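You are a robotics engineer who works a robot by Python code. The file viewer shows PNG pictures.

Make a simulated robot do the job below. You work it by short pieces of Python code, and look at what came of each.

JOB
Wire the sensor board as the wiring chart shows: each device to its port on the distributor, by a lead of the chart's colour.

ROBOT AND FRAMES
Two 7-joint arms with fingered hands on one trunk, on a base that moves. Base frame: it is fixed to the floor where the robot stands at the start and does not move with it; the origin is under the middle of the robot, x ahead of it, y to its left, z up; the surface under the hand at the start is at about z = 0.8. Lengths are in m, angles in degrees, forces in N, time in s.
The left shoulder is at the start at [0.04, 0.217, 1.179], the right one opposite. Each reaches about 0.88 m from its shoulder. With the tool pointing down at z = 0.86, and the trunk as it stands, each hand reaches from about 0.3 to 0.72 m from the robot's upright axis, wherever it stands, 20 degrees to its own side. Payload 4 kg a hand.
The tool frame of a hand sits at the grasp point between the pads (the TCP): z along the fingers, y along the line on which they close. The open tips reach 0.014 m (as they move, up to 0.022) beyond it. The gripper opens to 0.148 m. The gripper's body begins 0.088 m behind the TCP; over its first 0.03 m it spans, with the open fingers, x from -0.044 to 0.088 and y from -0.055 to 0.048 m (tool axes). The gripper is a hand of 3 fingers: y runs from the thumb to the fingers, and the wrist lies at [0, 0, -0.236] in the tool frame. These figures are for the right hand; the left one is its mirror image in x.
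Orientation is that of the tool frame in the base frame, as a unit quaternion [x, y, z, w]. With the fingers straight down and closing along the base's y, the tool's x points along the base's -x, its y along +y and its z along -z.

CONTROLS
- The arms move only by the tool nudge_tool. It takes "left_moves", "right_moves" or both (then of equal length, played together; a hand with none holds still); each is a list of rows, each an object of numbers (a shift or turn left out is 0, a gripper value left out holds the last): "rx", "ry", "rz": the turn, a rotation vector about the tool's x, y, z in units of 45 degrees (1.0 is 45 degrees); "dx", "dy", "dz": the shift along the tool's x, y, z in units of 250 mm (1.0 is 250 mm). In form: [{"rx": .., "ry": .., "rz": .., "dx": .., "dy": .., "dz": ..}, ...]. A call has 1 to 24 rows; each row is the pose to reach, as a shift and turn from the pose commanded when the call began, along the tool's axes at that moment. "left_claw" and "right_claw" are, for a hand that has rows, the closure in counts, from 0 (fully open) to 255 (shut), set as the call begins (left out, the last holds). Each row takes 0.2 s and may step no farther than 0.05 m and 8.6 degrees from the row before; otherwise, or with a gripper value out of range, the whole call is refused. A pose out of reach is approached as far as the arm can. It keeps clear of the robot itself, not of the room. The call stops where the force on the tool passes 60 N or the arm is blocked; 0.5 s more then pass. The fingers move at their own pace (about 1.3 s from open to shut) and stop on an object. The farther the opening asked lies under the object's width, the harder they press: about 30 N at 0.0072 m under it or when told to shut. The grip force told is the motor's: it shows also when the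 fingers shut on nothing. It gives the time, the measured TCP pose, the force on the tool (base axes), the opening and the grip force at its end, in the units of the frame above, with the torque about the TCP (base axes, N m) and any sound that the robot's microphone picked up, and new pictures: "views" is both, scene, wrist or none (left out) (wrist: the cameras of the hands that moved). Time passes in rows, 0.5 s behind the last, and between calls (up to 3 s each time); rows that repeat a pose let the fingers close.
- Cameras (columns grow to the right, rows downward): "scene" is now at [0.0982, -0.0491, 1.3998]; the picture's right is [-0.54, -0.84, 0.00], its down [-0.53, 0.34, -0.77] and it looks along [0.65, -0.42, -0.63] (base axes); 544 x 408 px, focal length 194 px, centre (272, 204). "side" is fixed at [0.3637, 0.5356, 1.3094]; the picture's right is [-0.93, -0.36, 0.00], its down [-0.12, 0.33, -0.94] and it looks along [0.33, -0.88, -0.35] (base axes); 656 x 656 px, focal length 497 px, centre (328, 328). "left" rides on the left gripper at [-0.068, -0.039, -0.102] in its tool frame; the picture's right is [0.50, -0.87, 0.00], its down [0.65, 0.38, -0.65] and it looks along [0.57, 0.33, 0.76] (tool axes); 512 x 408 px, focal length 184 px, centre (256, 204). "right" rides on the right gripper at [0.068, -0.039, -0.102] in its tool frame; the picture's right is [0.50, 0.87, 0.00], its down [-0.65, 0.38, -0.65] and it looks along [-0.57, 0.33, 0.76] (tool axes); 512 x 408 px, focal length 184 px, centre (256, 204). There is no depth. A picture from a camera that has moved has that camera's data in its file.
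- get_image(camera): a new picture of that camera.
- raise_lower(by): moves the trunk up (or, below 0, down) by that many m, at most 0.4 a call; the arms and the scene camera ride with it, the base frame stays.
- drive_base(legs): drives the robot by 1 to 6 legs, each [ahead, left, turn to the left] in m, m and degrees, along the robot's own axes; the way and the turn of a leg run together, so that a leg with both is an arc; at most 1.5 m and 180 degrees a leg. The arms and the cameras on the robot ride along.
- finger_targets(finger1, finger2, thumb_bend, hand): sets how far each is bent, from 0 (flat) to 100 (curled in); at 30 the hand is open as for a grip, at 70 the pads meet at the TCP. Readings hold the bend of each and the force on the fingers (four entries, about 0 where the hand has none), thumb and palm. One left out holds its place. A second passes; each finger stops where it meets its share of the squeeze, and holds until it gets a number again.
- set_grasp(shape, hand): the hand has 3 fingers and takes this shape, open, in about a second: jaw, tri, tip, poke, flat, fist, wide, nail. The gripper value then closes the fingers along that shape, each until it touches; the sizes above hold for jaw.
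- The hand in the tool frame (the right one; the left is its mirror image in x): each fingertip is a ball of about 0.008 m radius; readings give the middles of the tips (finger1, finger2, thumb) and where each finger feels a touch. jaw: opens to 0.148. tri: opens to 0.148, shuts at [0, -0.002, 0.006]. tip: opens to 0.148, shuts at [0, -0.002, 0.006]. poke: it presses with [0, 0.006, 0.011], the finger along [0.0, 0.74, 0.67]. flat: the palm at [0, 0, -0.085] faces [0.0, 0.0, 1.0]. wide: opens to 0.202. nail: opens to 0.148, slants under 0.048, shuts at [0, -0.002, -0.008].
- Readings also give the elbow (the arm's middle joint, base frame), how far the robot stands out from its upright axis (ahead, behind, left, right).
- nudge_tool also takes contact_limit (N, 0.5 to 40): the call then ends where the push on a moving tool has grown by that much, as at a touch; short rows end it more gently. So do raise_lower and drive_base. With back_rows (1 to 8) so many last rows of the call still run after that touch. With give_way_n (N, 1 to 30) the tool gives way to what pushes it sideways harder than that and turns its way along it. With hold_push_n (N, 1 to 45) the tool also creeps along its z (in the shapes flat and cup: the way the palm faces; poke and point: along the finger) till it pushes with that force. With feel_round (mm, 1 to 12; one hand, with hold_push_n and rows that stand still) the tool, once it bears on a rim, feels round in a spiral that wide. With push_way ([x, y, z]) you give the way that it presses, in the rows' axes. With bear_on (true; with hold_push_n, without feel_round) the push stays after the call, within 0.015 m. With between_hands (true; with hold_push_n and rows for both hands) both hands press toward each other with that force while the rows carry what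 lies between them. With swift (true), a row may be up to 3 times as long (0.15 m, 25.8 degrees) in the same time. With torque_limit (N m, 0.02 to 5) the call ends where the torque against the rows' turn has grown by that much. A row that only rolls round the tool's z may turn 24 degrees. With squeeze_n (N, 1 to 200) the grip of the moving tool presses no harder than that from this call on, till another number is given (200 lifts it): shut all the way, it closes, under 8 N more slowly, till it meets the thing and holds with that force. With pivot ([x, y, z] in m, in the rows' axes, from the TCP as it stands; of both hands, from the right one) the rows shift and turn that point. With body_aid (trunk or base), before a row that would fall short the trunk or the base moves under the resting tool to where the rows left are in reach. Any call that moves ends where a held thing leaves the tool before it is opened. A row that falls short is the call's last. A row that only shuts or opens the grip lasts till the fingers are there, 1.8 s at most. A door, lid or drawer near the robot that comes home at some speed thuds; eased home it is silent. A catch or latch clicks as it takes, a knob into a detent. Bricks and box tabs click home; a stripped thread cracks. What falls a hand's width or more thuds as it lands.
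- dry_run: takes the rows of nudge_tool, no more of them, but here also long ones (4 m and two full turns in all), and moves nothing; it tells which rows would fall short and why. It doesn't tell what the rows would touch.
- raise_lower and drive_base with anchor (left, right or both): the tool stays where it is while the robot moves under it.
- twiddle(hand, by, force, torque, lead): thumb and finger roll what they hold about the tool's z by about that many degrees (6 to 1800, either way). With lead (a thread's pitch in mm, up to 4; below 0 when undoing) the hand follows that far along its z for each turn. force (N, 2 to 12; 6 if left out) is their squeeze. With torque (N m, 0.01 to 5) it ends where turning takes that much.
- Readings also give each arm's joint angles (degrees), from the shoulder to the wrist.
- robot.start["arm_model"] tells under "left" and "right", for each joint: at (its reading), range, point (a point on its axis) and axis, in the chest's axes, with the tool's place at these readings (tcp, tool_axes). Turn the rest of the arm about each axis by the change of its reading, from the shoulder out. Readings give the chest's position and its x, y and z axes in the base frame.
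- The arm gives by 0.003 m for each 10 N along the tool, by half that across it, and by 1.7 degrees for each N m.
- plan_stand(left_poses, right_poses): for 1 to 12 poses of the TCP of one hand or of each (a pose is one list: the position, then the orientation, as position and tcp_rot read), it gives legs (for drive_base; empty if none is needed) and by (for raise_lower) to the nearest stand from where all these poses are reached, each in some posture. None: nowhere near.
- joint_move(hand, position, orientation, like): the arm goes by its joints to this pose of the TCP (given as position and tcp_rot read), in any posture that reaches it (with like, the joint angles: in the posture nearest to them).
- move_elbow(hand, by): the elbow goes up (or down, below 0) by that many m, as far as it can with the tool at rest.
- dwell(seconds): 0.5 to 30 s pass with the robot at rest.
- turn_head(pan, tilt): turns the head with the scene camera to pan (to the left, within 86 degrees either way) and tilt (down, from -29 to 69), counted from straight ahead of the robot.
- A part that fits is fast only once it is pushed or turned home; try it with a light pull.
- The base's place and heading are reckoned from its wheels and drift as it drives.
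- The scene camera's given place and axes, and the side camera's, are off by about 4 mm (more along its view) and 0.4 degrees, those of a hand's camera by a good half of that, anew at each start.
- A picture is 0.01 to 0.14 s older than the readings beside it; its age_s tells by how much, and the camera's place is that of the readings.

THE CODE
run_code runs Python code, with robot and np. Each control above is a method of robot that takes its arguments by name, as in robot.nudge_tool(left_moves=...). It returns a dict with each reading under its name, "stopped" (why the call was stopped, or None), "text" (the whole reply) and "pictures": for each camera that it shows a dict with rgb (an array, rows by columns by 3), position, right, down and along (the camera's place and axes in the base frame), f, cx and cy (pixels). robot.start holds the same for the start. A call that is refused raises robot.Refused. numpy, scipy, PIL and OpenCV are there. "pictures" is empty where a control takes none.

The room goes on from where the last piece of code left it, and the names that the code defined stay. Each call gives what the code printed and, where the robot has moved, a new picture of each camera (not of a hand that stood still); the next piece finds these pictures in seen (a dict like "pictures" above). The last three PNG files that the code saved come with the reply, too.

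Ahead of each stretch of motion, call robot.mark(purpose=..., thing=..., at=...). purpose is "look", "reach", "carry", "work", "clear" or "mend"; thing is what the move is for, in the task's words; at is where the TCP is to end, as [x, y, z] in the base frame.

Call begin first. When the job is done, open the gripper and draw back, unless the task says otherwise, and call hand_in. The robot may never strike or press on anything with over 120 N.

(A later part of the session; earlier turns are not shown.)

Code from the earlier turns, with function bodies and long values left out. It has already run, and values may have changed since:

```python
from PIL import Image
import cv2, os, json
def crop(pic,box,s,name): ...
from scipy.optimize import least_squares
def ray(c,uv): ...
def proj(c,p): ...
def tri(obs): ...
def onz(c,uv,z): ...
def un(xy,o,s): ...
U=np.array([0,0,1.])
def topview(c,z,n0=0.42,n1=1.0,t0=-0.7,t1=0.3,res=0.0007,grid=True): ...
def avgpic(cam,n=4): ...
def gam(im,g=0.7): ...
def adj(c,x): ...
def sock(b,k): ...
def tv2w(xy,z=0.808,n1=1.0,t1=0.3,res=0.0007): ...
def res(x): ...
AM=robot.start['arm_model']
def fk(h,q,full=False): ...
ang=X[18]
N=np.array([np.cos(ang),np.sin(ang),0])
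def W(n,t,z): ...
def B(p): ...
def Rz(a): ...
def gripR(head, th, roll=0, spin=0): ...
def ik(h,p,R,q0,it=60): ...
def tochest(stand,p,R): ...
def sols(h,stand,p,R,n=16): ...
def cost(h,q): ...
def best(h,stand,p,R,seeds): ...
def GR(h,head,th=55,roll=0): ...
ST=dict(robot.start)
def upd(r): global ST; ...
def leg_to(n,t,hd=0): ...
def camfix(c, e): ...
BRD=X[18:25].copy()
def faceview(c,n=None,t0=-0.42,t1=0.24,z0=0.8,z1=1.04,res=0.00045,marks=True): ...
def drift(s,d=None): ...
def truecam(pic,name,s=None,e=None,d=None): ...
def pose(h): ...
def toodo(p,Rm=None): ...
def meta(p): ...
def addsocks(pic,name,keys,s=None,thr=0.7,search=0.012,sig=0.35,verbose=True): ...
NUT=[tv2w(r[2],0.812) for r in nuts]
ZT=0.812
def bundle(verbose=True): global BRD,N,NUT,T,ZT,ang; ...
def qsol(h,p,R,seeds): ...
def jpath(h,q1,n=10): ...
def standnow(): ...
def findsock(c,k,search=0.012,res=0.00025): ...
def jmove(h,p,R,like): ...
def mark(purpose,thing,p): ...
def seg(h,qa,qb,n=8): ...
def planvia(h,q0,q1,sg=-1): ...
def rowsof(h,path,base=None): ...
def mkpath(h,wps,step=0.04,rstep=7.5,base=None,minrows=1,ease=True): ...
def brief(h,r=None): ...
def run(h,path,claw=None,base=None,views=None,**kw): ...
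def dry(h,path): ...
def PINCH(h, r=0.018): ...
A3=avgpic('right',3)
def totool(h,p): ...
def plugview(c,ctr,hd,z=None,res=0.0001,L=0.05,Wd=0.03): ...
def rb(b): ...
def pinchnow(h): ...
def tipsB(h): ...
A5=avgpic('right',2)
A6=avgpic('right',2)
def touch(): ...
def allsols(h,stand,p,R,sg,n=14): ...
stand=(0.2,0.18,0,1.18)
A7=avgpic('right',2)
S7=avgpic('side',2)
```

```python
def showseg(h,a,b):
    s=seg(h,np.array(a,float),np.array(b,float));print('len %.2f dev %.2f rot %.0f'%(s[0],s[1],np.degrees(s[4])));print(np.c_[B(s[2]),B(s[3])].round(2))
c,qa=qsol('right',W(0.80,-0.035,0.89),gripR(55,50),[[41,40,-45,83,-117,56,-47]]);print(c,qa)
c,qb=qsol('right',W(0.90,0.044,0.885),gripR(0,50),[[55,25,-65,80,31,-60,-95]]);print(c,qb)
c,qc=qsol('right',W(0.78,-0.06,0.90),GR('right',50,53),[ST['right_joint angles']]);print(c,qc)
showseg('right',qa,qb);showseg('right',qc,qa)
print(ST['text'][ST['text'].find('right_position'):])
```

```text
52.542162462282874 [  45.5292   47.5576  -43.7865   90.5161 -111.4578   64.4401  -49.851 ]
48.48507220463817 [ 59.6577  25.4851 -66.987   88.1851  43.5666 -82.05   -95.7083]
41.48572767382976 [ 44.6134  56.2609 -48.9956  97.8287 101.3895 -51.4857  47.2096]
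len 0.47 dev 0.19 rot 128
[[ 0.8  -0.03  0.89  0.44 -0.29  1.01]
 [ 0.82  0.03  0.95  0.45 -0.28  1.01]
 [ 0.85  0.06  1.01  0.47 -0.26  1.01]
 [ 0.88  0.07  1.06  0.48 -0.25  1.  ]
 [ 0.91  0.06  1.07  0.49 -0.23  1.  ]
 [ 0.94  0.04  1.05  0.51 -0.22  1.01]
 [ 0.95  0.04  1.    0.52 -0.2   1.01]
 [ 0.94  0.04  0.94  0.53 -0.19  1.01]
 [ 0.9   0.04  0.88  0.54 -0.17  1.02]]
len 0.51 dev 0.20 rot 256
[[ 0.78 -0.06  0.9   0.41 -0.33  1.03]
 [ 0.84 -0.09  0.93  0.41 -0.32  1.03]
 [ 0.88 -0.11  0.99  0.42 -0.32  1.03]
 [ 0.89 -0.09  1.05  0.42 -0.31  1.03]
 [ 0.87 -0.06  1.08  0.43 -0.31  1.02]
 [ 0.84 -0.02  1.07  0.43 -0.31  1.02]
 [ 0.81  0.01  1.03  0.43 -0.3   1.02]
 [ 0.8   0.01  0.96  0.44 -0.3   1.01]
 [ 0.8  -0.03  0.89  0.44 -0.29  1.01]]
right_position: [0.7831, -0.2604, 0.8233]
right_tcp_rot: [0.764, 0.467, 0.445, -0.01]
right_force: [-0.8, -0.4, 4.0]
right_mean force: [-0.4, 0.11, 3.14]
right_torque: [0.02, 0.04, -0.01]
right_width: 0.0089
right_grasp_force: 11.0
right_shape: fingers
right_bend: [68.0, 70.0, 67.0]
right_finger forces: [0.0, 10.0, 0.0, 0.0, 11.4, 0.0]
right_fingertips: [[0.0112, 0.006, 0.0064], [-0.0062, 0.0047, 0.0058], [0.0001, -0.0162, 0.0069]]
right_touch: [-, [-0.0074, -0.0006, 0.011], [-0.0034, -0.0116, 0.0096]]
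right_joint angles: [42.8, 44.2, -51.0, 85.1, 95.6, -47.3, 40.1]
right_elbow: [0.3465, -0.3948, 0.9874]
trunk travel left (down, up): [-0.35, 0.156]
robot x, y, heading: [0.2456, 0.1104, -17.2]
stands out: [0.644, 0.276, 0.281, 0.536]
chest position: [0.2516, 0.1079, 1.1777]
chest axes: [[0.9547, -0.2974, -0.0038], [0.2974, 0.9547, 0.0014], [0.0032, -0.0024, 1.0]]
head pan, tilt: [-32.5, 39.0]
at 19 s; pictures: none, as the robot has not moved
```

```python
from scipy.ndimage import map_coordinates,gaussian_filter,binary_dilation
PROF=[(9.7,2.7),(8.9,3.5),(0,3.5),(0,7.1),(-11.3,7.1),(-11.3,6.8),(-32,6.8),(-36,3.9),(-46,2.8)]
def unit(v):return v/np.linalg.norm(v)
def plugedges(c,F,a):
    v=np.array(c['position'])-(F-0.015*a);vp=unit(v-(v@a)*a);e=np.cross(a,vp);D=np.linalg.norm(v-(v@a)*a)
    slope=(v@a)/D   # <0: seen from behind
    pts=[];tan=[]
    def side(s0,r0,s1,r1,n):
        for u in (np.arange(n)+0.5)/n:
            s=s0+(s1-s0)*u;r=r0+(r1-r0)*u;k=r*1e-3/D
            for sg in(1,-1):
                pts.append((s,r*k,sg*r*np.sqrt(1-k*k)));tan.append((s1-s0,0,sg*(r1-r0)))
    def arc(s,r,a0,a1,n):
        for t in np.radians(np.linspace(a0,a1,n)):
            pts.append((s,r*np.cos(t),r*np.sin(t)));tan.append((0,-np.sin(t),np.cos(t)))
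    hid=max(0,-slope)*6.1
    if hid<7.5: side(8.5,3.5,hid+0.7,3.5,4)
    side(-1,7.1,-10.3,7.1,4);side(-12.5,6.8,-31,6.8,9);side(-38.5,3.65,-45,2.9,4)
    arc(-11.3,6.95,-65,65,9)
    if slope<0.05: arc(0,7.1,-25,25,4);arc(9.2,3.3,-60,60,6)
    else: arc(9.2,3.3,120,240,6)
    pts=np.array(pts)*1e-3;tan=np.array(tan,float)
    return pts,tan,np.array([a,vp,e])
def fingermask(rgb):
    f=cv2.GaussianBlur(rgb.astype('f4'),(0,0),0.6);R_,G_,B_=f[...,0],f[...,1],f[...,2]
    m=(G_>R_*1.13+2)&(G_>B_*0.9)
    return m
def dirv(hd,pit):
    return Rz(np.degrees(ang)+hd)@np.array([np.cos(np.radians(pit)),0,np.sin(np.radians(pit))])
def hp(a): b=B(a);return np.degrees(np.arctan2(b[1],b[0])),np.degrees(np.arcsin(b[2]))
def fitplug(cs,F0,a0,prior,rad=(4,3,2,1.5,1.2,1.0),verbose=True):
    if isinstance(cs,dict):cs=[cs]
    x=np.r_[F0,hp(a0)];IM=[(cv2.GaussianBlur(c['rgb'].astype('f4')**0.7*5.3,(0,0),0.5),fingermask(c['rgb'])) for c in cs]
    for R_ in rad:
        data=[];score=0
        for c,(im,fm) in zip(cs,IM):
            F=x[:3];a=dirv(*x[3:]);pts,tan,M=plugedges(c,F,a);P3=F+pts@M
            uv=proj(c,P3);t2=proj(c,P3+1e-4*tan@M/np.linalg.norm(tan,axis=1)[:,None])-uv;t2/=np.linalg.norm(t2,axis=1)[:,None];nr=np.c_[-t2[:,1],t2[:,0]]
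            o=np.arange(-R_-0.6,R_+0.61,0.1);S=uv[:,None]+o[None,:,None]*nr[:,None]-0.5
            val=np.stack([map_coordinates(im[...,k],[S[...,1],S[...,0]],order=1,mode='nearest') for k in range(3)],-1)
            g=np.linalg.norm(val[:,12:]-val[:,:-12],axis=2);oo=o[6:-6]
            j=(g*np.exp(-0.5*(oo/(1.5*R_))**2)).argmax(1);gm=g[np.arange(len(j)),j];fnd=uv+oo[j][:,None]*nr
            occ=np.zeros(len(j),bool)
            for dd in(-1.5,0,1.5):
                for Q in(fnd+dd*nr,uv+dd*nr):occ|=map_coordinates(fm.astype('f4'),[Q[:,1]-0.5,Q[:,0]-0.5],order=0,mode='constant',cval=1)>0.5
            w=np.clip((gm-8)/30,0,1)*(~occ)*((j>0)&(j<len(oo)-1))
            data.append((c,pts,M,nr,fnd,w))
        def f(y):
            a=dirv(*y[3:]);r=[]
            for c,pts,M,nr,fnd,w in data:
                vp=unit(M[1]-(M[1]@a)*a);M2=np.array([a,vp,np.cross(a,vp)])
                r.append(((proj(c,y[:3]+pts@M2)-fnd)*nr).sum(1)*w/0.35)
            return np.r_[np.concatenate(r),prior(y[:3],a)]
        n=sum(len(d[5]) for d in data)
        def rho(z):
            s=max(1,R_)**2*1.5;o=np.array([z,np.ones_like(z),np.zeros_like(z)]);t=1+z[:n]/s
            o[0,:n]=s*np.log(t);o[1,:n]=1/t;o[2,:n]=-1/(s*t*t);return o
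        r=least_squares(f,x,x_scale=[1e-3]*3+[1,1],loss=rho,max_nfev=12);x=r.x
    w=np.concatenate([d[5] for d in data]);e=r.fun[:n]/np.maximum(w,1e-6)*0.35;score=(w*(np.abs(e)<0.6)).sum()
    sdv=np.sqrt(np.diag(np.linalg.pinv(r.jac.T@r.jac)))
    if verbose:print('fit F',B(x[:3]),'hd %.1f pit %.1f'%tuple(x[3:]),'score %.1f/%d'%(score,n),'sd',(sdv[:3]*1e3).round(1),sdv[3:].round(1),'prior',r.fun[n:].round(1))
    return x[:3],dirv(*x[3:]),score
def tableprior(F,a):return np.array([(F[2]-ZT)/0.0012,a[2]/0.02])
def overlay(c,F,a,half=45,s=9,extra=(),g=0.6):
    u=proj(c,F-0.015*a);x0,y0=int(u[0]-half),int(u[1]-half)
    im=np.array(Image.fromarray(gam(c['rgb'],g)).crop((x0,y0,x0+2*half,y0+2*half)).resize((2*half*s,2*half*s),Image.BICUBIC))
    pts,tan,M=plugedges(c,F,a)
    for q in (proj(c,F+pts@M)-[x0,y0])*s:cv2.circle(im,tuple(int(v) for v in q),2,(255,0,0),-1)
    for p in extra:cv2.drawMarker(im,tuple(int(v) for v in (proj(c,p)-[x0,y0])*s),(0,255,0),cv2.MARKER_CROSS,12,1)
    return im
ims=[]
for pic,i,hd in((A3,5,59),(A6,5,59),(A3,6,68),(A5,4,50),(A6,4,50)):
    c=truecam(pic,'right');a=dirv(hd,0);F,a,sc_=fitplug(c,NUT[i]+0.005*a,a,lambda F,a:np.array([(F[2]-ZT)/0.01,a[2]/0.2]));ims.append(overlay(c,F,a,60,4))
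Image.fromarray(np.vstack([np.hstack(ims[:3]),np.hstack(ims[3:]+ims[4:])])).save('a.png')
```

```text
fit F [0.7965 0.0336 0.809 ] hd 61.0 pit -0.8 score 50.9/61 sd [0.8 0.3 1.1] [0.3 0.9] prior [-0.2 -0.1]
fit F [0.7961 0.0338 0.8085] hd 61.2 pit -0.2 score 42.7/61 sd [0.6 0.3 0.8] [0.2 0.6] prior [-0.3 -0. ]
fit F [ 0.7143 -0.0448  0.8109] hd 69.0 pit -3.2 score 45.7/57 sd [0.1 0.1 0.6] [0.1 1. ] prior [-0.1 -0.3]
fit F [0.8442 0.0045 0.8016] hd 52.9 pit 3.2 score 34.1/61 sd [3.2 0.2 3.1] [1.4 1.6] prior [-1.   0.3]
fit F [0.8449 0.0057 0.8009] hd 52.5 pit 2.2 score 32.1/61 sd [2.5 0.2 2.3] [1.1 1.2] prior [-1.1  0.2]
at 19 s; pictures: a.png
```

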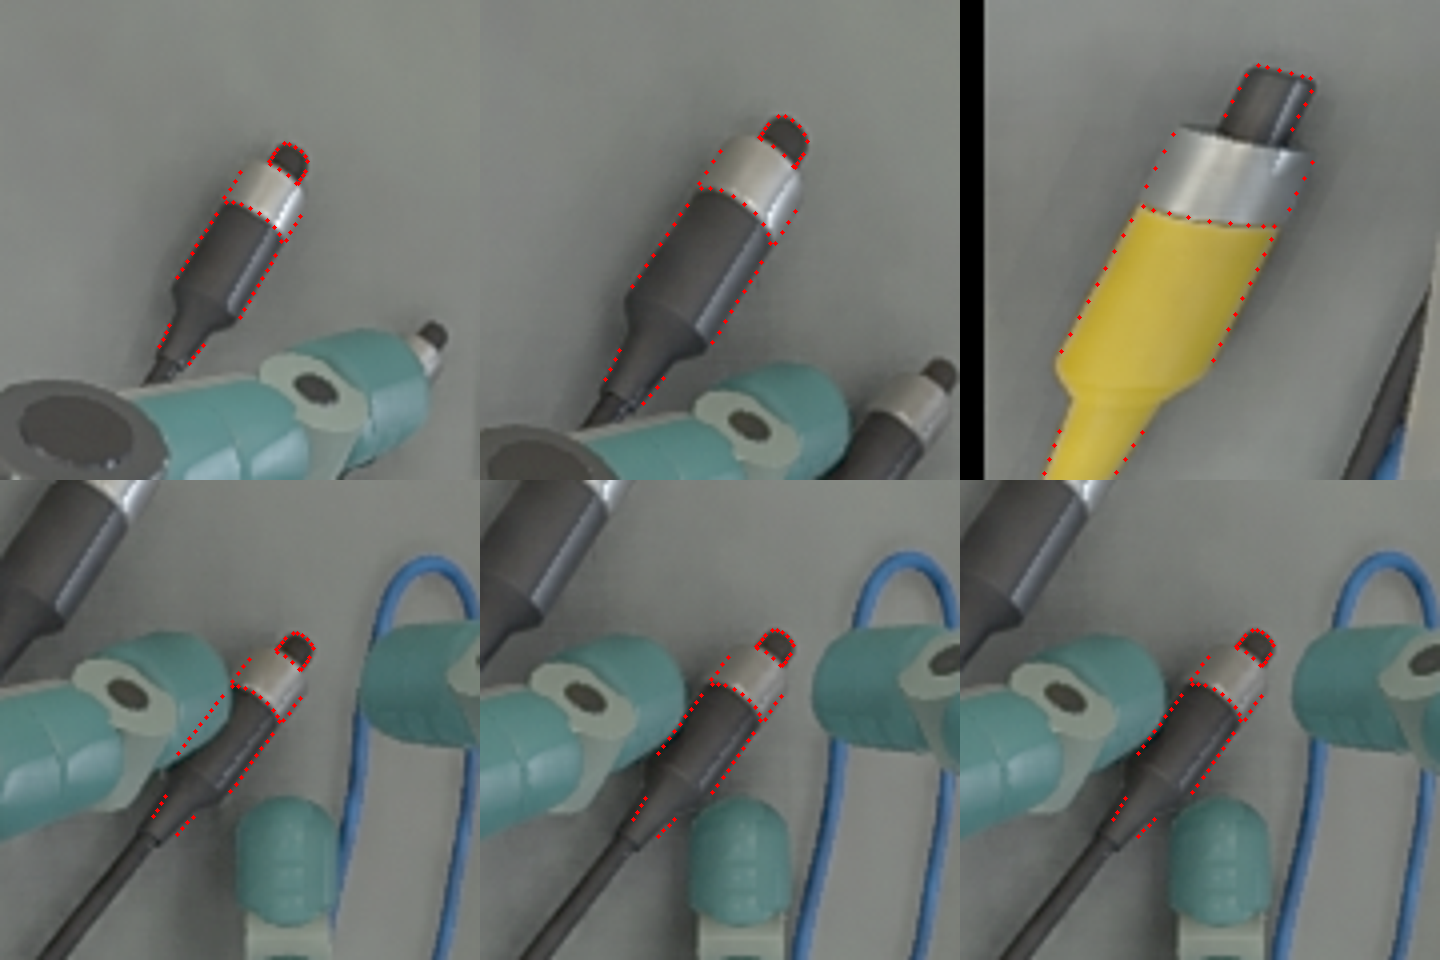

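```python
DIM=dict(rp=3.5,lp=9.7,rn=7.1,ln=11.3,rb=6.8,lb=32.,lt=36.,r1=3.9,r2=2.8,lr=46.)
def plugedges(c,F,a,D_=None):
    D_=D_ or DIM;rp,lp,rn,ln,rb_,lb,lt,r1,r2,lr=[D_[k] for k in('rp','lp','rn','ln','rb','lb','lt','r1','r2','lr')]
    v=np.array(c['position'])-(F-0.015*a);vp=unit(v-(v@a)*a);e=np.cross(a,vp);D=np.linalg.norm(v-(v@a)*a)
    slope=((np.array(c['position'])-F)@a)/D
    pts=[];tan=[]
    def side(s0,r0,s1,r1,n):
        for u in (np.arange(n)+0.5)/n:
            s=s0+(s1-s0)*u;r=r0+(r1-r0)*u;k=r*1e-3/D
            for sg in(1,-1):
                pts.append((s,r*k,sg*r*np.sqrt(1-k*k)));tan.append((s1-s0,0,sg*(r1-r0)))
    def arc(s,r,a0,a1,n):
        for t in np.radians(np.linspace(a0,a1,n)):
            pts.append((s,r*np.cos(t),r*np.sin(t)));tan.append((0,-np.sin(t),np.cos(t)))
    hid=round(max(0,-slope)*6.1*2)/2
    if hid<7.5: side(8.5,rp,hid+0.7,rp,4)
    side(-1,rn,-10.3,rn,4);side(-12.5,rb_,-30.5,rb_,9);side(-38.5,r1+(r2-r1)*0.25,-45,r1+(r2-r1)*0.9,4)
    arc(-ln,(rn+rb_)/2,-65,65,9)
    if slope<0.05:
        arc(0,rn,-25,25,4);arc(lp-0.5,rp-0.2,-60,60,6)
        if slope>-1.2:
            arc(-lb,rb_,112,135,3);arc(-lb,rb_,-135,-112,3)
        arc(-lr,r2,-50,50,3)
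    else: arc(lp-0.5,rp-0.2,120,240,6)
    return np.array(pts)*1e-3,np.array(tan,float),np.array([a,vp,e])
def measure(c,F,a,R_=1.5,D_=None):
    im=cv2.GaussianBlur(c['rgb'].astype('f4')**0.7*5.3,(0,0),0.5);fm=fingermask(c['rgb'])
    pts,tan,M=plugedges(c,F,a,D_);P3=F+pts@M
    uv=proj(c,P3);t2=proj(c,P3+1e-4*tan@M/np.linalg.norm(tan,axis=1)[:,None])-uv;t2/=np.linalg.norm(t2,axis=1)[:,None];nr=np.c_[-t2[:,1],t2[:,0]]
    o=np.arange(-R_-0.6,R_+0.61,0.1);S=uv[:,None]+o[None,:,None]*nr[:,None]-0.5
    val=np.stack([map_coordinates(im[...,k],[S[...,1],S[...,0]],order=1,mode='nearest') for k in range(3)],-1)
    g=np.linalg.norm(val[:,12:]-val[:,:-12],axis=2);oo=o[6:-6]
    j=g.argmax(1);gm=g[np.arange(len(j)),j];fnd=uv+oo[j][:,None]*nr;occ=np.zeros(len(j),bool)
    for dd in(-1.5,0,1.5):
        Q=fnd+dd*nr;occ|=map_coordinates(fm.astype('f4'),[Q[:,1]-0.5,Q[:,0]-0.5],order=0,mode='constant',cval=1)>0.5
    return nr,fnd,np.clip((gm-8)/30,0,1)*(~occ)*((j>0)&(j<len(oo)-1))
sets=[([A3,A5,A6,A7],np.r_[W(0.7963,0.0337,0.8085),61,0]),([A3],np.r_[W(0.7143,-0.0448,0.8095),69,0]),([A5,A6],np.r_[W(0.838,0.004,0.808),50,0])]
keys=list(DIM);xs=np.r_[[DIM[k] for k in keys],np.concatenate([s[1] for s in sets])]
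d0=xs[:10].copy()
for it in range(5):
    Dd=dict(zip(keys,xs[:10]));dat=[]
    for si,(pics,_) in enumerate(sets):
        y=xs[10+5*si:15+5*si]
        for pic in pics:
            c=truecam(pic,'right');dat.append((si,c,y.copy(),measure(c,y[:3],dirv(*y[3:]),[3,2,1.5,1.5,1.2][it],Dd)))
    def f(x):
        Dd=dict(zip(keys,x[:10]));r=[]
        for si,c,y0,(nr,fnd,w) in dat:
            y=x[10+5*si:15+5*si];a=dirv(*y[3:]);pts,tan,M=plugedges(c,y0[:3],dirv(*y0[3:]),Dd);vp=unit(M[1]-(M[1]@a)*a)
            r.append(((proj(c,y[:3]+pts@np.array([a,vp,np.cross(a,vp)]))-fnd)*nr).sum(1)*w/0.35)
        z=x[12::5];r.append((z-z.mean())/0.0003);r.append(x[14::5]/1.0);r.append((x[:10]-d0)/1.0)
        return np.concatenate(r)
    r=least_squares(f,xs,x_scale=np.r_[np.ones(10),np.tile([1e-3]*3+[1,1],3)],loss='soft_l1',max_nfev=10);xs=r.x
print(dict(zip(keys,xs[:10].round(2))));print(xs[10:].reshape(-1,5),np.sqrt(np.mean(r.fun**2)))
DIM=dict(zip(keys,xs[:10]))
```

```text
{'rp': np.float64(3.79), 'lp': np.float64(8.72), 'rn': np.float64(5.48), 'ln': np.float64(12.83), 'rb': np.float64(7.19), 'lb': np.float64(35.66), 'lt': np.float64(36.0), 'r1': np.float64(4.34), 'r2': np.float64(3.23), 'lr': np.float64(50.08)}
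[[ 0.7744 -0.2064  0.8027 61.1808 -0.3391]
 [ 0.6676 -0.2587  0.8045 68.9678 -0.0967]
 [ 0.8054 -0.25    0.8032 48.7393 -1.1843]] 1.2237214247807304
at 19 s; pictures: none, as the robot has not moved
```

```python
import inspect
def plugedges(c,F,a,D_=None):
    D_=D_ or DIM;rp,lp,rn,ln,rb_,lb,lt,r1,r2,lr=[D_[k] for k in('rp','lp','rn','ln','rb','lb','lt','r1','r2','lr')];rn=rb_+0.3
    v=np.array(c['position'])-(F-0.015*a);vp=unit(v-(v@a)*a);e=np.cross(a,vp);D=np.linalg.norm(v-(v@a)*a)
    slope=((np.array(c['position'])-F)@a)/D
    pts=[];tan=[]
    def side(s0,r0,s1,r1,n):
        for u in (np.arange(n)+0.5)/n:
            s=s0+(s1-s0)*u;r=r0+(r1-r0)*u;k=r*1e-3/D
            for sg in(1,-1):
                pts.append((s,r*k,sg*r*np.sqrt(1-k*k)));tan.append((s1-s0,0,sg*(r1-r0)))
    def arc(s,r,a0,a1,n):
        for t in np.radians(np.linspace(a0,a1,n)):
            pts.append((s,r*np.cos(t),r*np.sin(t)));tan.append((0,-np.sin(t),np.cos(t)))
    hid=round(max(0,-slope)*6.1*2)/2
    if hid<7.5: side(8.5,rp,hid+0.7,rp,4)
    side(-12.5,rb_,-30.5,rb_,9);side(-38.5,r1+(r2-r1)*0.25,-45,r1+(r2-r1)*0.9,4)
    arc(-ln,(rn+rb_)/2,-65,65,9)
    if slope<0.05:
        arc(0,rn,-25,25,4);arc(lp-0.5,rp-0.2,-60,60,6)
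        if slope<-0.45:
            arc(-lb,rb_,100,120,2);arc(-lb,rb_,-120,-100,2)
    else: arc(lp-0.5,rp-0.2,120,240,6)
    return np.array(pts)*1e-3,np.array(tan,float),np.array([a,vp,e])
DIM=dict(zip(keys,d0));xs=np.r_[d0,np.concatenate([s[1] for s in sets])]
for it in range(5):
    Dd=dict(zip(keys,xs[:10]));dat=[]
    for si,(pics,_) in enumerate(sets):
        y=xs[10+5*si:15+5*si]
        for pic in pics:
            c=truecam(pic,'right');dat.append((si,c,y.copy(),measure(c,y[:3],dirv(*y[3:]),[3,2,1.5,1.5,1.2][it],Dd)))
    def f(x):
        Dd=dict(zip(keys,x[:10]));r=[]
        for si,c,y0,(nr,fnd,w) in dat:
            y=x[10+5*si:15+5*si];a=dirv(*y[3:]);pts,tan,M=plugedges(c,y0[:3],dirv(*y0[3:]),Dd);vp=unit(M[1]-(M[1]@a)*a)
            r.append(((proj(c,y[:3]+pts@np.array([a,vp,np.cross(a,vp)]))-fnd)*nr).sum(1)*w/0.35)
        z=x[12::5];r.append((z-0.8082)/0.0001);r.append(x[14::5]/0.5);r.append((x[:10]-d0)/1.0)
        return np.concatenate(r)
    r=least_squares(f,xs,x_scale=np.r_[np.ones(10),np.tile([1e-3]*3+[1,1],3)],loss='soft_l1',max_nfev=10);xs=r.x
print({k:float(round(v,2)) for k,v in zip(keys,xs[:10])});print(xs[10:].reshape(-1,5),np.sqrt(np.mean(r.fun**2)))
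DIM=dict(zip(keys,xs[:10]));ZP=0.8082
def tableprior(F,a):return np.array([(F[2]-ZP)/0.0008,a[2]/0.02])
ims=[]
for pic,si in((A3,0),(A6,0),(A3,1),(A5,2),(A6,2)):
    y=xs[10+5*si:15+5*si];c=truecam(pic,'right');F,a,sc_=fitplug(c,y[:3],dirv(*y[3:]),lambda F,a:np.array([(F[2]-ZP)/0.01,a[2]/0.2]));ims.append(overlay(c,F,a,60,4))
Image.fromarray(np.vstack([np.hstack(ims[:3]),np.hstack(ims[3:]+ims[4:])])).save('a.png')
```

```text
{'rp': 3.75, 'lp': 9.57, 'rn': 7.1, 'ln': 11.32, 'rb': 6.99, 'lb': 32.14, 'lt': 36.0, 'r1': 4.07, 'r2': 2.84, 'lr': 46.0}
[[ 0.7698 -0.2088  0.808  61.2725  0.3003]
 [ 0.6672 -0.2591  0.8083 68.9756 -0.9771]
 [ 0.799  -0.2502  0.8082 49.3308 -0.0202]] 1.21457250729261
fit F [0.7977 0.0345 0.8068] hd 61.3 pit 0.5 score 56.3/57 sd [0.5 0.2 0.8] [0.3 0.9] prior [-0.1  0. ]
fit F [0.7974 0.0348 0.8067] hd 61.4 pit 0.9 score 46.9/57 sd [0.4 0.2 0.5] [0.2 0.6] prior [-0.2  0.1]
fit F [ 0.7144 -0.045   0.809 ] hd 68.9 pit -1.7 score 45.7/49 sd [0.1 0.1 0.6] [0.1 0.8] prior [ 0.1 -0.1]
fit F [0.849  0.0056 0.7969] hd 54.4 pit 5.6 score 36.2/57 sd [2.1 0.2 2. ] [1.  1.3] prior [-1.1  0.5]
fit F [0.8469 0.0061 0.7991] hd 52.9 pit 3.5 score 35.0/57 sd [2.4 0.2 2.1] [1.1 1.3] prior [-0.9  0.3]
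at 19 s; pictures: a.png
```

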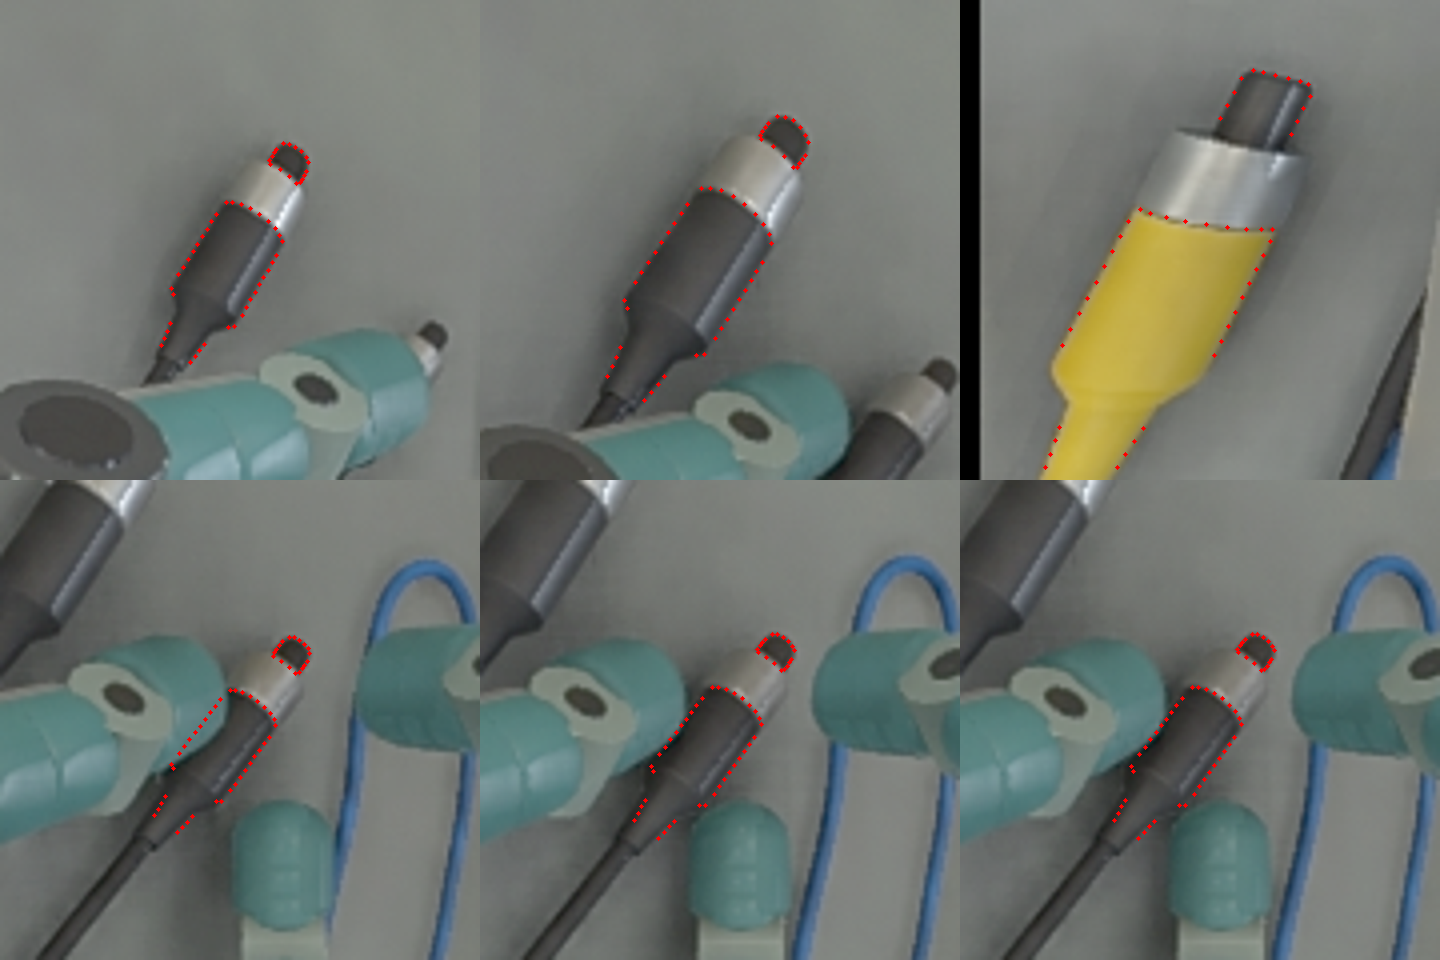

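```python
mark('mend','black lead, first plug',pose('right')[0])
r=upd(robot.finger_targets(finger1=62,finger2=63,thumb_bend=63,hand='right'));brief('right');print(touch());print(tipsB('right'))
A8=avgpic('right',2);c=truecam(A8,'right')
best_=max([fitplug(c,W(0.835+dn,0.008+dt,ZP),dirv(h_,0),tableprior,verbose=False) for h_ in(55,65) for dn,dt in((0,0),(-0.003,0.003),(0.003,-0.003))],key=lambda t:t[2])
F,a,_=fitplug(c,best_[0],best_[1],tableprior)
def rel(h,F,a):
    p,R=pose(h);t=p+np.array(ST[h+'_fingertips'])@R.T-F;l=unit(np.cross(U,a));u=np.cross(a,l)
    return (np.c_[t@a,t@l,t@u]*1e3).round(1)
print('tips in plug frame (along,left,up)\n',rel('right',F,a))
Image.fromarray(overlay(c,F,a,55,8)).save('a.png')
```

```text
t 19.9 stop: None | right B [ 0.8199 -0.0167  0.8224] F [-2.3 -0.5  5.5] Tq [0.08 0.13 0.06] w 0.0259 gf 2.8 bend [62.0, 63.0, 62.0] ff [0.1, 0.0, 0.0, 0.0, 5.6, 0.0]
   tips [[0.0187, 0.0115, 0.0061], [-0.0177, 0.012, 0.0061], [-0.0003, -0.0249, 0.006]] q [42.9, 44.2, -51.0, 85.0, 95.8, -47.5, 40.2]
['right_touch: [-, -, [-0.0055, -0.0251, 0.0152]]']
[[ 0.832  -0.0032  0.8362]
 [ 0.8341 -0.0296  0.8112]
 [ 0.8015 -0.0051  0.8087]]
fit F [0.8333 0.0101 0.8077] hd 68.5 pit 0.7 score 37.4/57 sd [0.7 0.1 0.6] [0.6 0.7] prior [-0.6  0.6]
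tips in plug frame (along,left,up)
 [[-12.5  -3.7  28.6]
 [-36.6 -15.3   3.9]
 [-25.8  24.    1.3]]
at 20 s; pictures: scene, right, side, a.png
```

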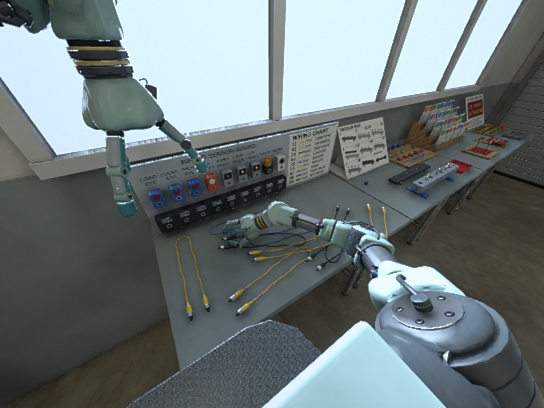

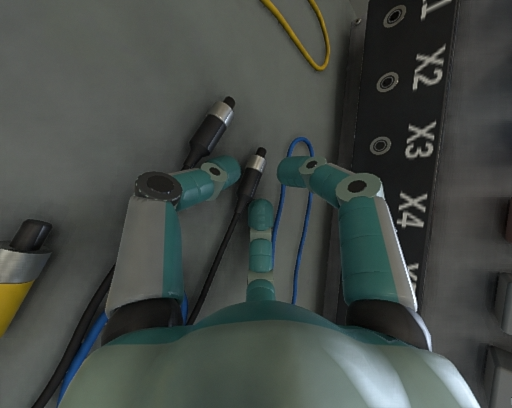

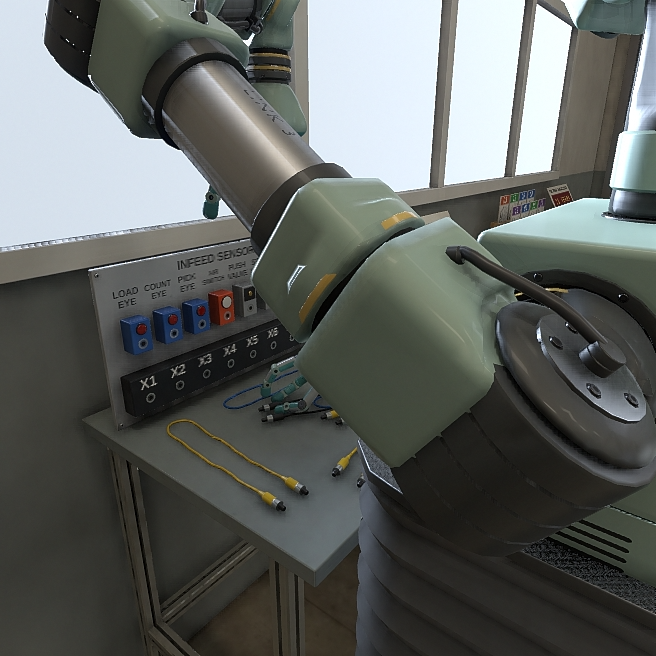

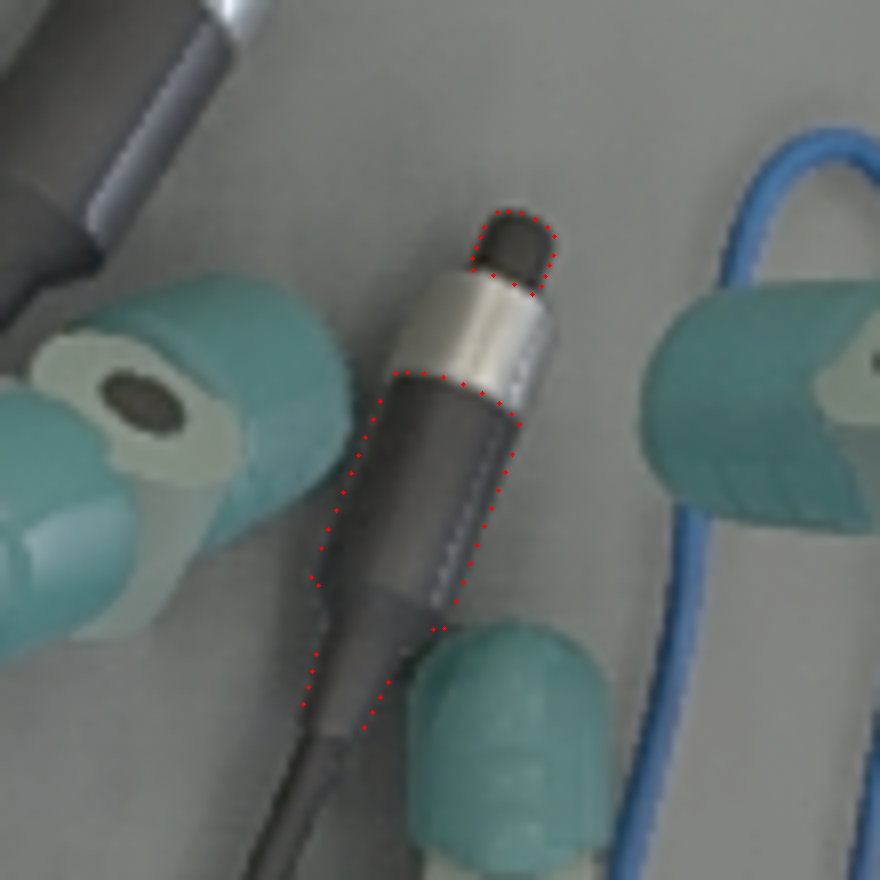

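```python
ZP=0.8075
h='right';hd=68;Rk=GR(h,hd,52);a=dirv(hd,0);F=W(0.8333,0.0101,ZP)
pin=F-0.0245*a
pk=pin-Rk@PINCH(h,0.0185)+U*0.0015
p0,R0=pose(h)
r=run(h,mkpath(h,[(p0+U*0.004,R0),(pk+U*0.005,Rk)],step=0.01,rstep=6))
r=upd(robot.finger_targets(finger2=64,thumb_bend=64,hand=h));brief(h)
print(rel(h,F,a))
A9=avgpic(h,1);c=truecam(A9,h);F,a,_=fitplug(c,F,a,tableprior);print(rel(h,F,a))
Image.fromarray(overlay(c,F,a,55,7)).save('a.png')
```

```text
t 21.5 stop: None | right B [ 0.8247 -0.0116  0.8249] F [-0.5 -0.1  3.1] Tq [ 0.07  0.05 -0.03] w 0.0263 gf 2.2 bend [62.0, 63.0, 64.0] ff [0.0, 0.1, 0.1, 0.1, 3.5, 0.0]
   tips [[0.0187, 0.0115, 0.0061], [-0.0164, 0.012, 0.0057], [-0.0008, -0.0249, 0.0083]] q [49.0, 38.0, -48.9, 67.0, 120.8, -68.6, 14.3]
t 22.4 stop: None | right B [ 0.8254 -0.0109  0.8236] F [ 0.4 -0.3  0.5] Tq [ 0.02 -0.02 -0.03] w 0.0214 gf 0.0 bend [62.0, 64.0, 64.0] ff [0.1, 0.0, 0.0, 0.0, 0.0, 0.0]
   tips [[0.0187, 0.0115, 0.0061], [-0.0174, 0.0098, 0.0064], [-0.0001, -0.0185, 0.0059]] q [48.9, 38.0, -48.9, 67.2, 120.4, -68.3, 14.4]
[[ -4.1  -1.1  29.7]
 [-23.6 -17.7   4.2]
 [-23.5  15.4   5.1]]
fit F [0.8353 0.0083 0.8075] hd 68.4 pit 0.7 score 32.2/57 sd [0.7 0.2 0.7] [0.5 0.7] prior [-0.   0.6]
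[[ -2.9   1.4  29.7]
 [-22.7 -15.1   4.5]
 [-22.4  18.1   5.3]]
at 22 s; pictures: scene, right, side, a.png
```

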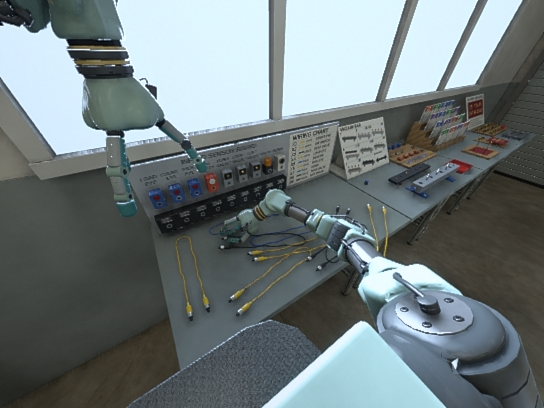

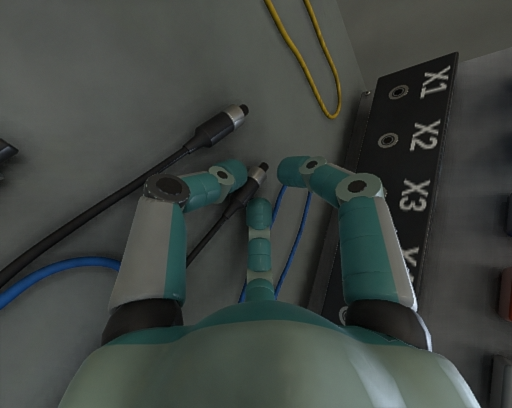

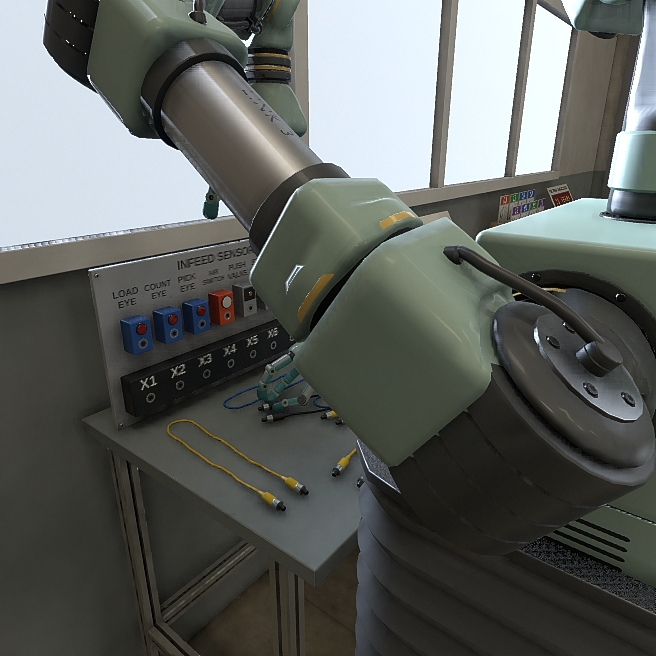

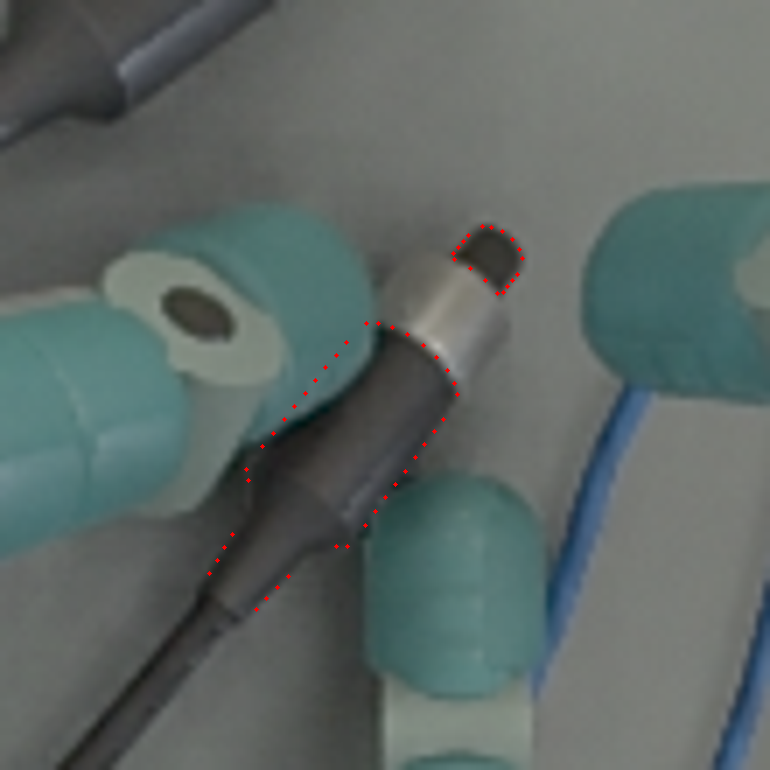

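```python
p0,R0=pose(h);l=np.cross(U,a)
r=run(h,mkpath(h,[(p0-U*0.0055-l*0.001-a*0.0015,R0)],step=0.002,ease=False),contact_limit=4);print(touch());print(rel(h,F,a))
r=upd(robot.finger_targets(finger2=69.5,thumb_bend=68,hand=h));brief(h);print(touch());print(rel(h,F,a))
t=np.array(ST[h+'_fingertips']);print(np.linalg.norm(t[1]-t[2]))
A9=avgpic(h,1);c=truecam(A9,h)
Image.fromarray(overlay(c,F,a,55,7)).save('a.png')
```

```text
t 24.1 stop: stopped in row 3 (right hand): the force on the tool changed by as much as was asked; the commanded pose now lies on the row's line, as far along as the tool got | right B [ 0.8255 -0.0132  0.8207] F [ 1.3 -1.4  2.9] Tq [ 0.04  0.05 -0.01] w 0.0218 gf 1.4 bend [62.0, 64.0, 65.0] ff [0.1, 0.1, 0.1, 0.1, 3.7, 0.0]
   tips [[0.0187, 0.0115, 0.0061], [-0.0174, 0.0098, 0.0064], [0.0, -0.0205, 0.0067]] q [48.7, 37.8, -48.6, 66.4, 120.7, -68.5, 13.7]
['right_touch: [-, -, [-0.005, -0.0212, 0.0162]]']
[[ -5.    0.5  26.9]
 [-24.9 -16.    1.6]
 [-24.4  19.    1.2]]
t 25.4 stop: None | right B [ 0.8276 -0.0118  0.8194] F [ 1.2 -0.6  0.5] Tq [-0.02  0.04 -0.03] w 0.0225 gf 4.3 bend [62.0, 69.0, 61.0] ff [0.0, 3.7, 0.0, 0.1, 4.7, 0.0]
   tips [[0.0187, 0.0115, 0.0061], [-0.0083, 0.005, 0.0072], [-0.0002, -0.0199, 0.0024]] q [48.6, 37.8, -48.7, 66.5, 120.5, -68.4, 13.6]
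['right_touch: [-, [-0.0065, -0.0018, 0.0063], [-0.0022, -0.0157, 0.0058]]']
[[ -3.   -0.9  25.5]
 [-18.7  -8.7   4. ]
 [-25.7  16.9   2.7]]
0.026620668661774823
at 25 s; pictures: scene, right, side, a.png
```

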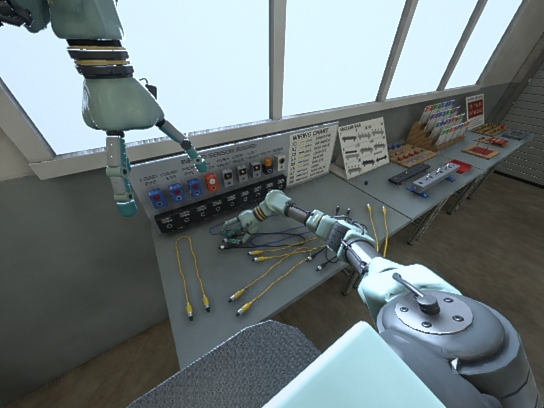

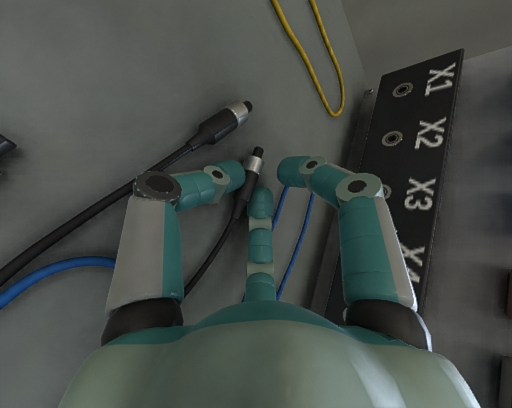

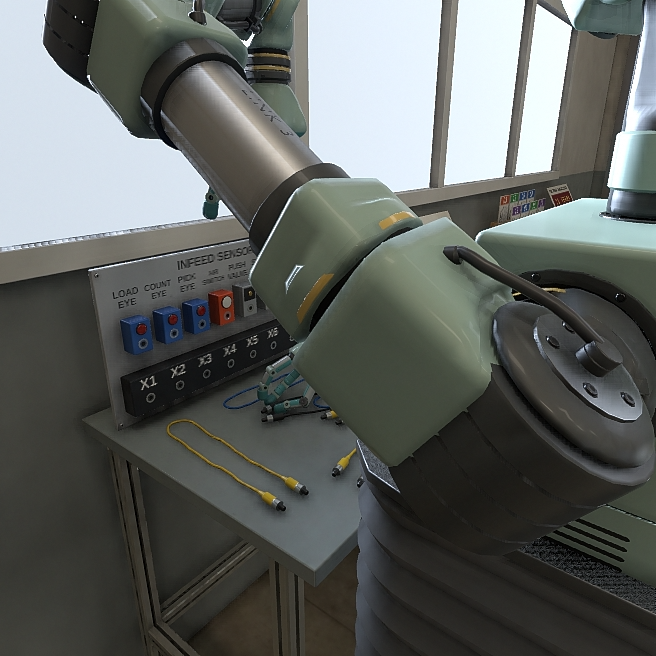

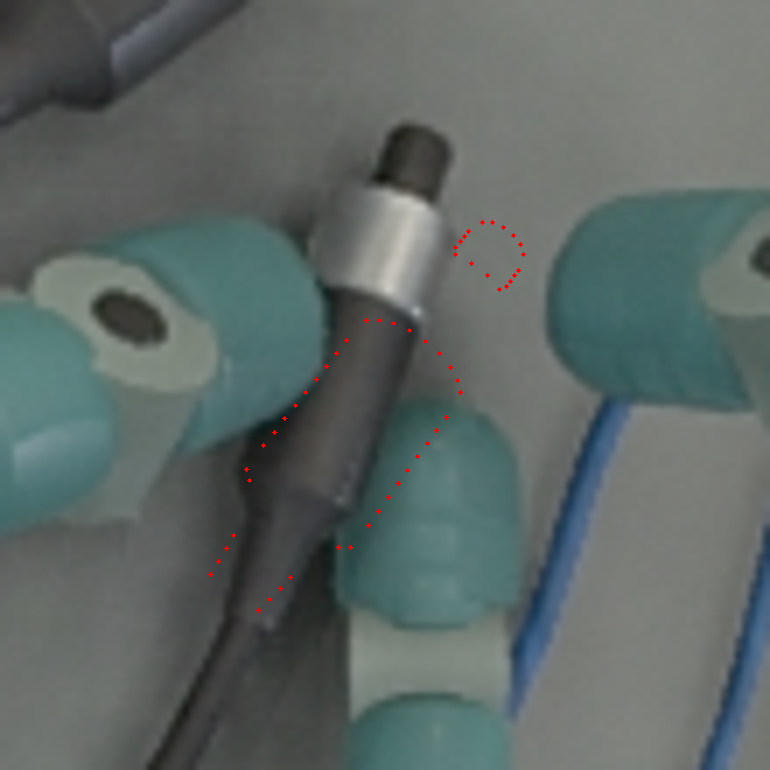

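```python
mark('carry','black lead, first plug to X3',sock(BRD,'X3')-0.02*N)
p0,R0=pose(h)
r=run(h,mkpath(h,[(p0+U*0.008,R0)],step=0.004,ease=False));print(touch())
r=upd(robot.finger_targets(thumb_bend=67.5,hand=h));brief(h);print(touch())
t=np.array(ST[h+'_fingertips']);print(np.linalg.norm(t[1]-t[2]))
A9=avgpic(h,1);S9=avgpic('side',2)
crop(gam(A9['rgb']),(170,110,330,250),7,'a.png')
crop(gam(S9['rgb']),(245,355,345,435),9,'b.png')
```

```text
t 26.5 stop: None | right B [ 0.8255 -0.014   0.827 ] F [-0.7 -0.7 -0.7] Tq [-0.02  0.02 -0.01] w 0.0244 gf 4.2 bend [62.0, 71.0, 60.0] ff [0.0, 4.5, 0.1, 0.1, 4.1, 0.0]
   tips [[0.0187, 0.0115, 0.0061], [-0.0041, 0.0035, 0.0071], [0.0001, -0.0228, 0.0045]] q [49.1, 38.4, -48.9, 67.7, 120.5, -68.7, 15.0]
['right_touch: [-, [-0.0036, -0.0033, 0.0057], [-0.0019, -0.0185, 0.0071]]']
t 27.3 stop: None | right B [ 0.8257 -0.0141  0.8272] F [ 0.   0.6 -0.3] Tq [-0.   -0.02 -0.01] w 0.0228 gf 6.1 bend [62.0, 70.0, 67.0] ff [0.0, 6.2, 0.1, 0.0, 6.1, 0.0]
   tips [[0.0187, 0.0115, 0.0061], [-0.0044, 0.0041, 0.0062], [0.0, -0.021, 0.0093]] q [49.2, 38.4, -48.9, 67.7, 120.6, -68.7, 15.0]
['right_touch: [-, [-0.0049, -0.001, 0.0076], [-0.0021, -0.0143, 0.0102]]']
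0.025670605758337687
at 27 s; pictures: scene, right, side, a.png, b.png
```

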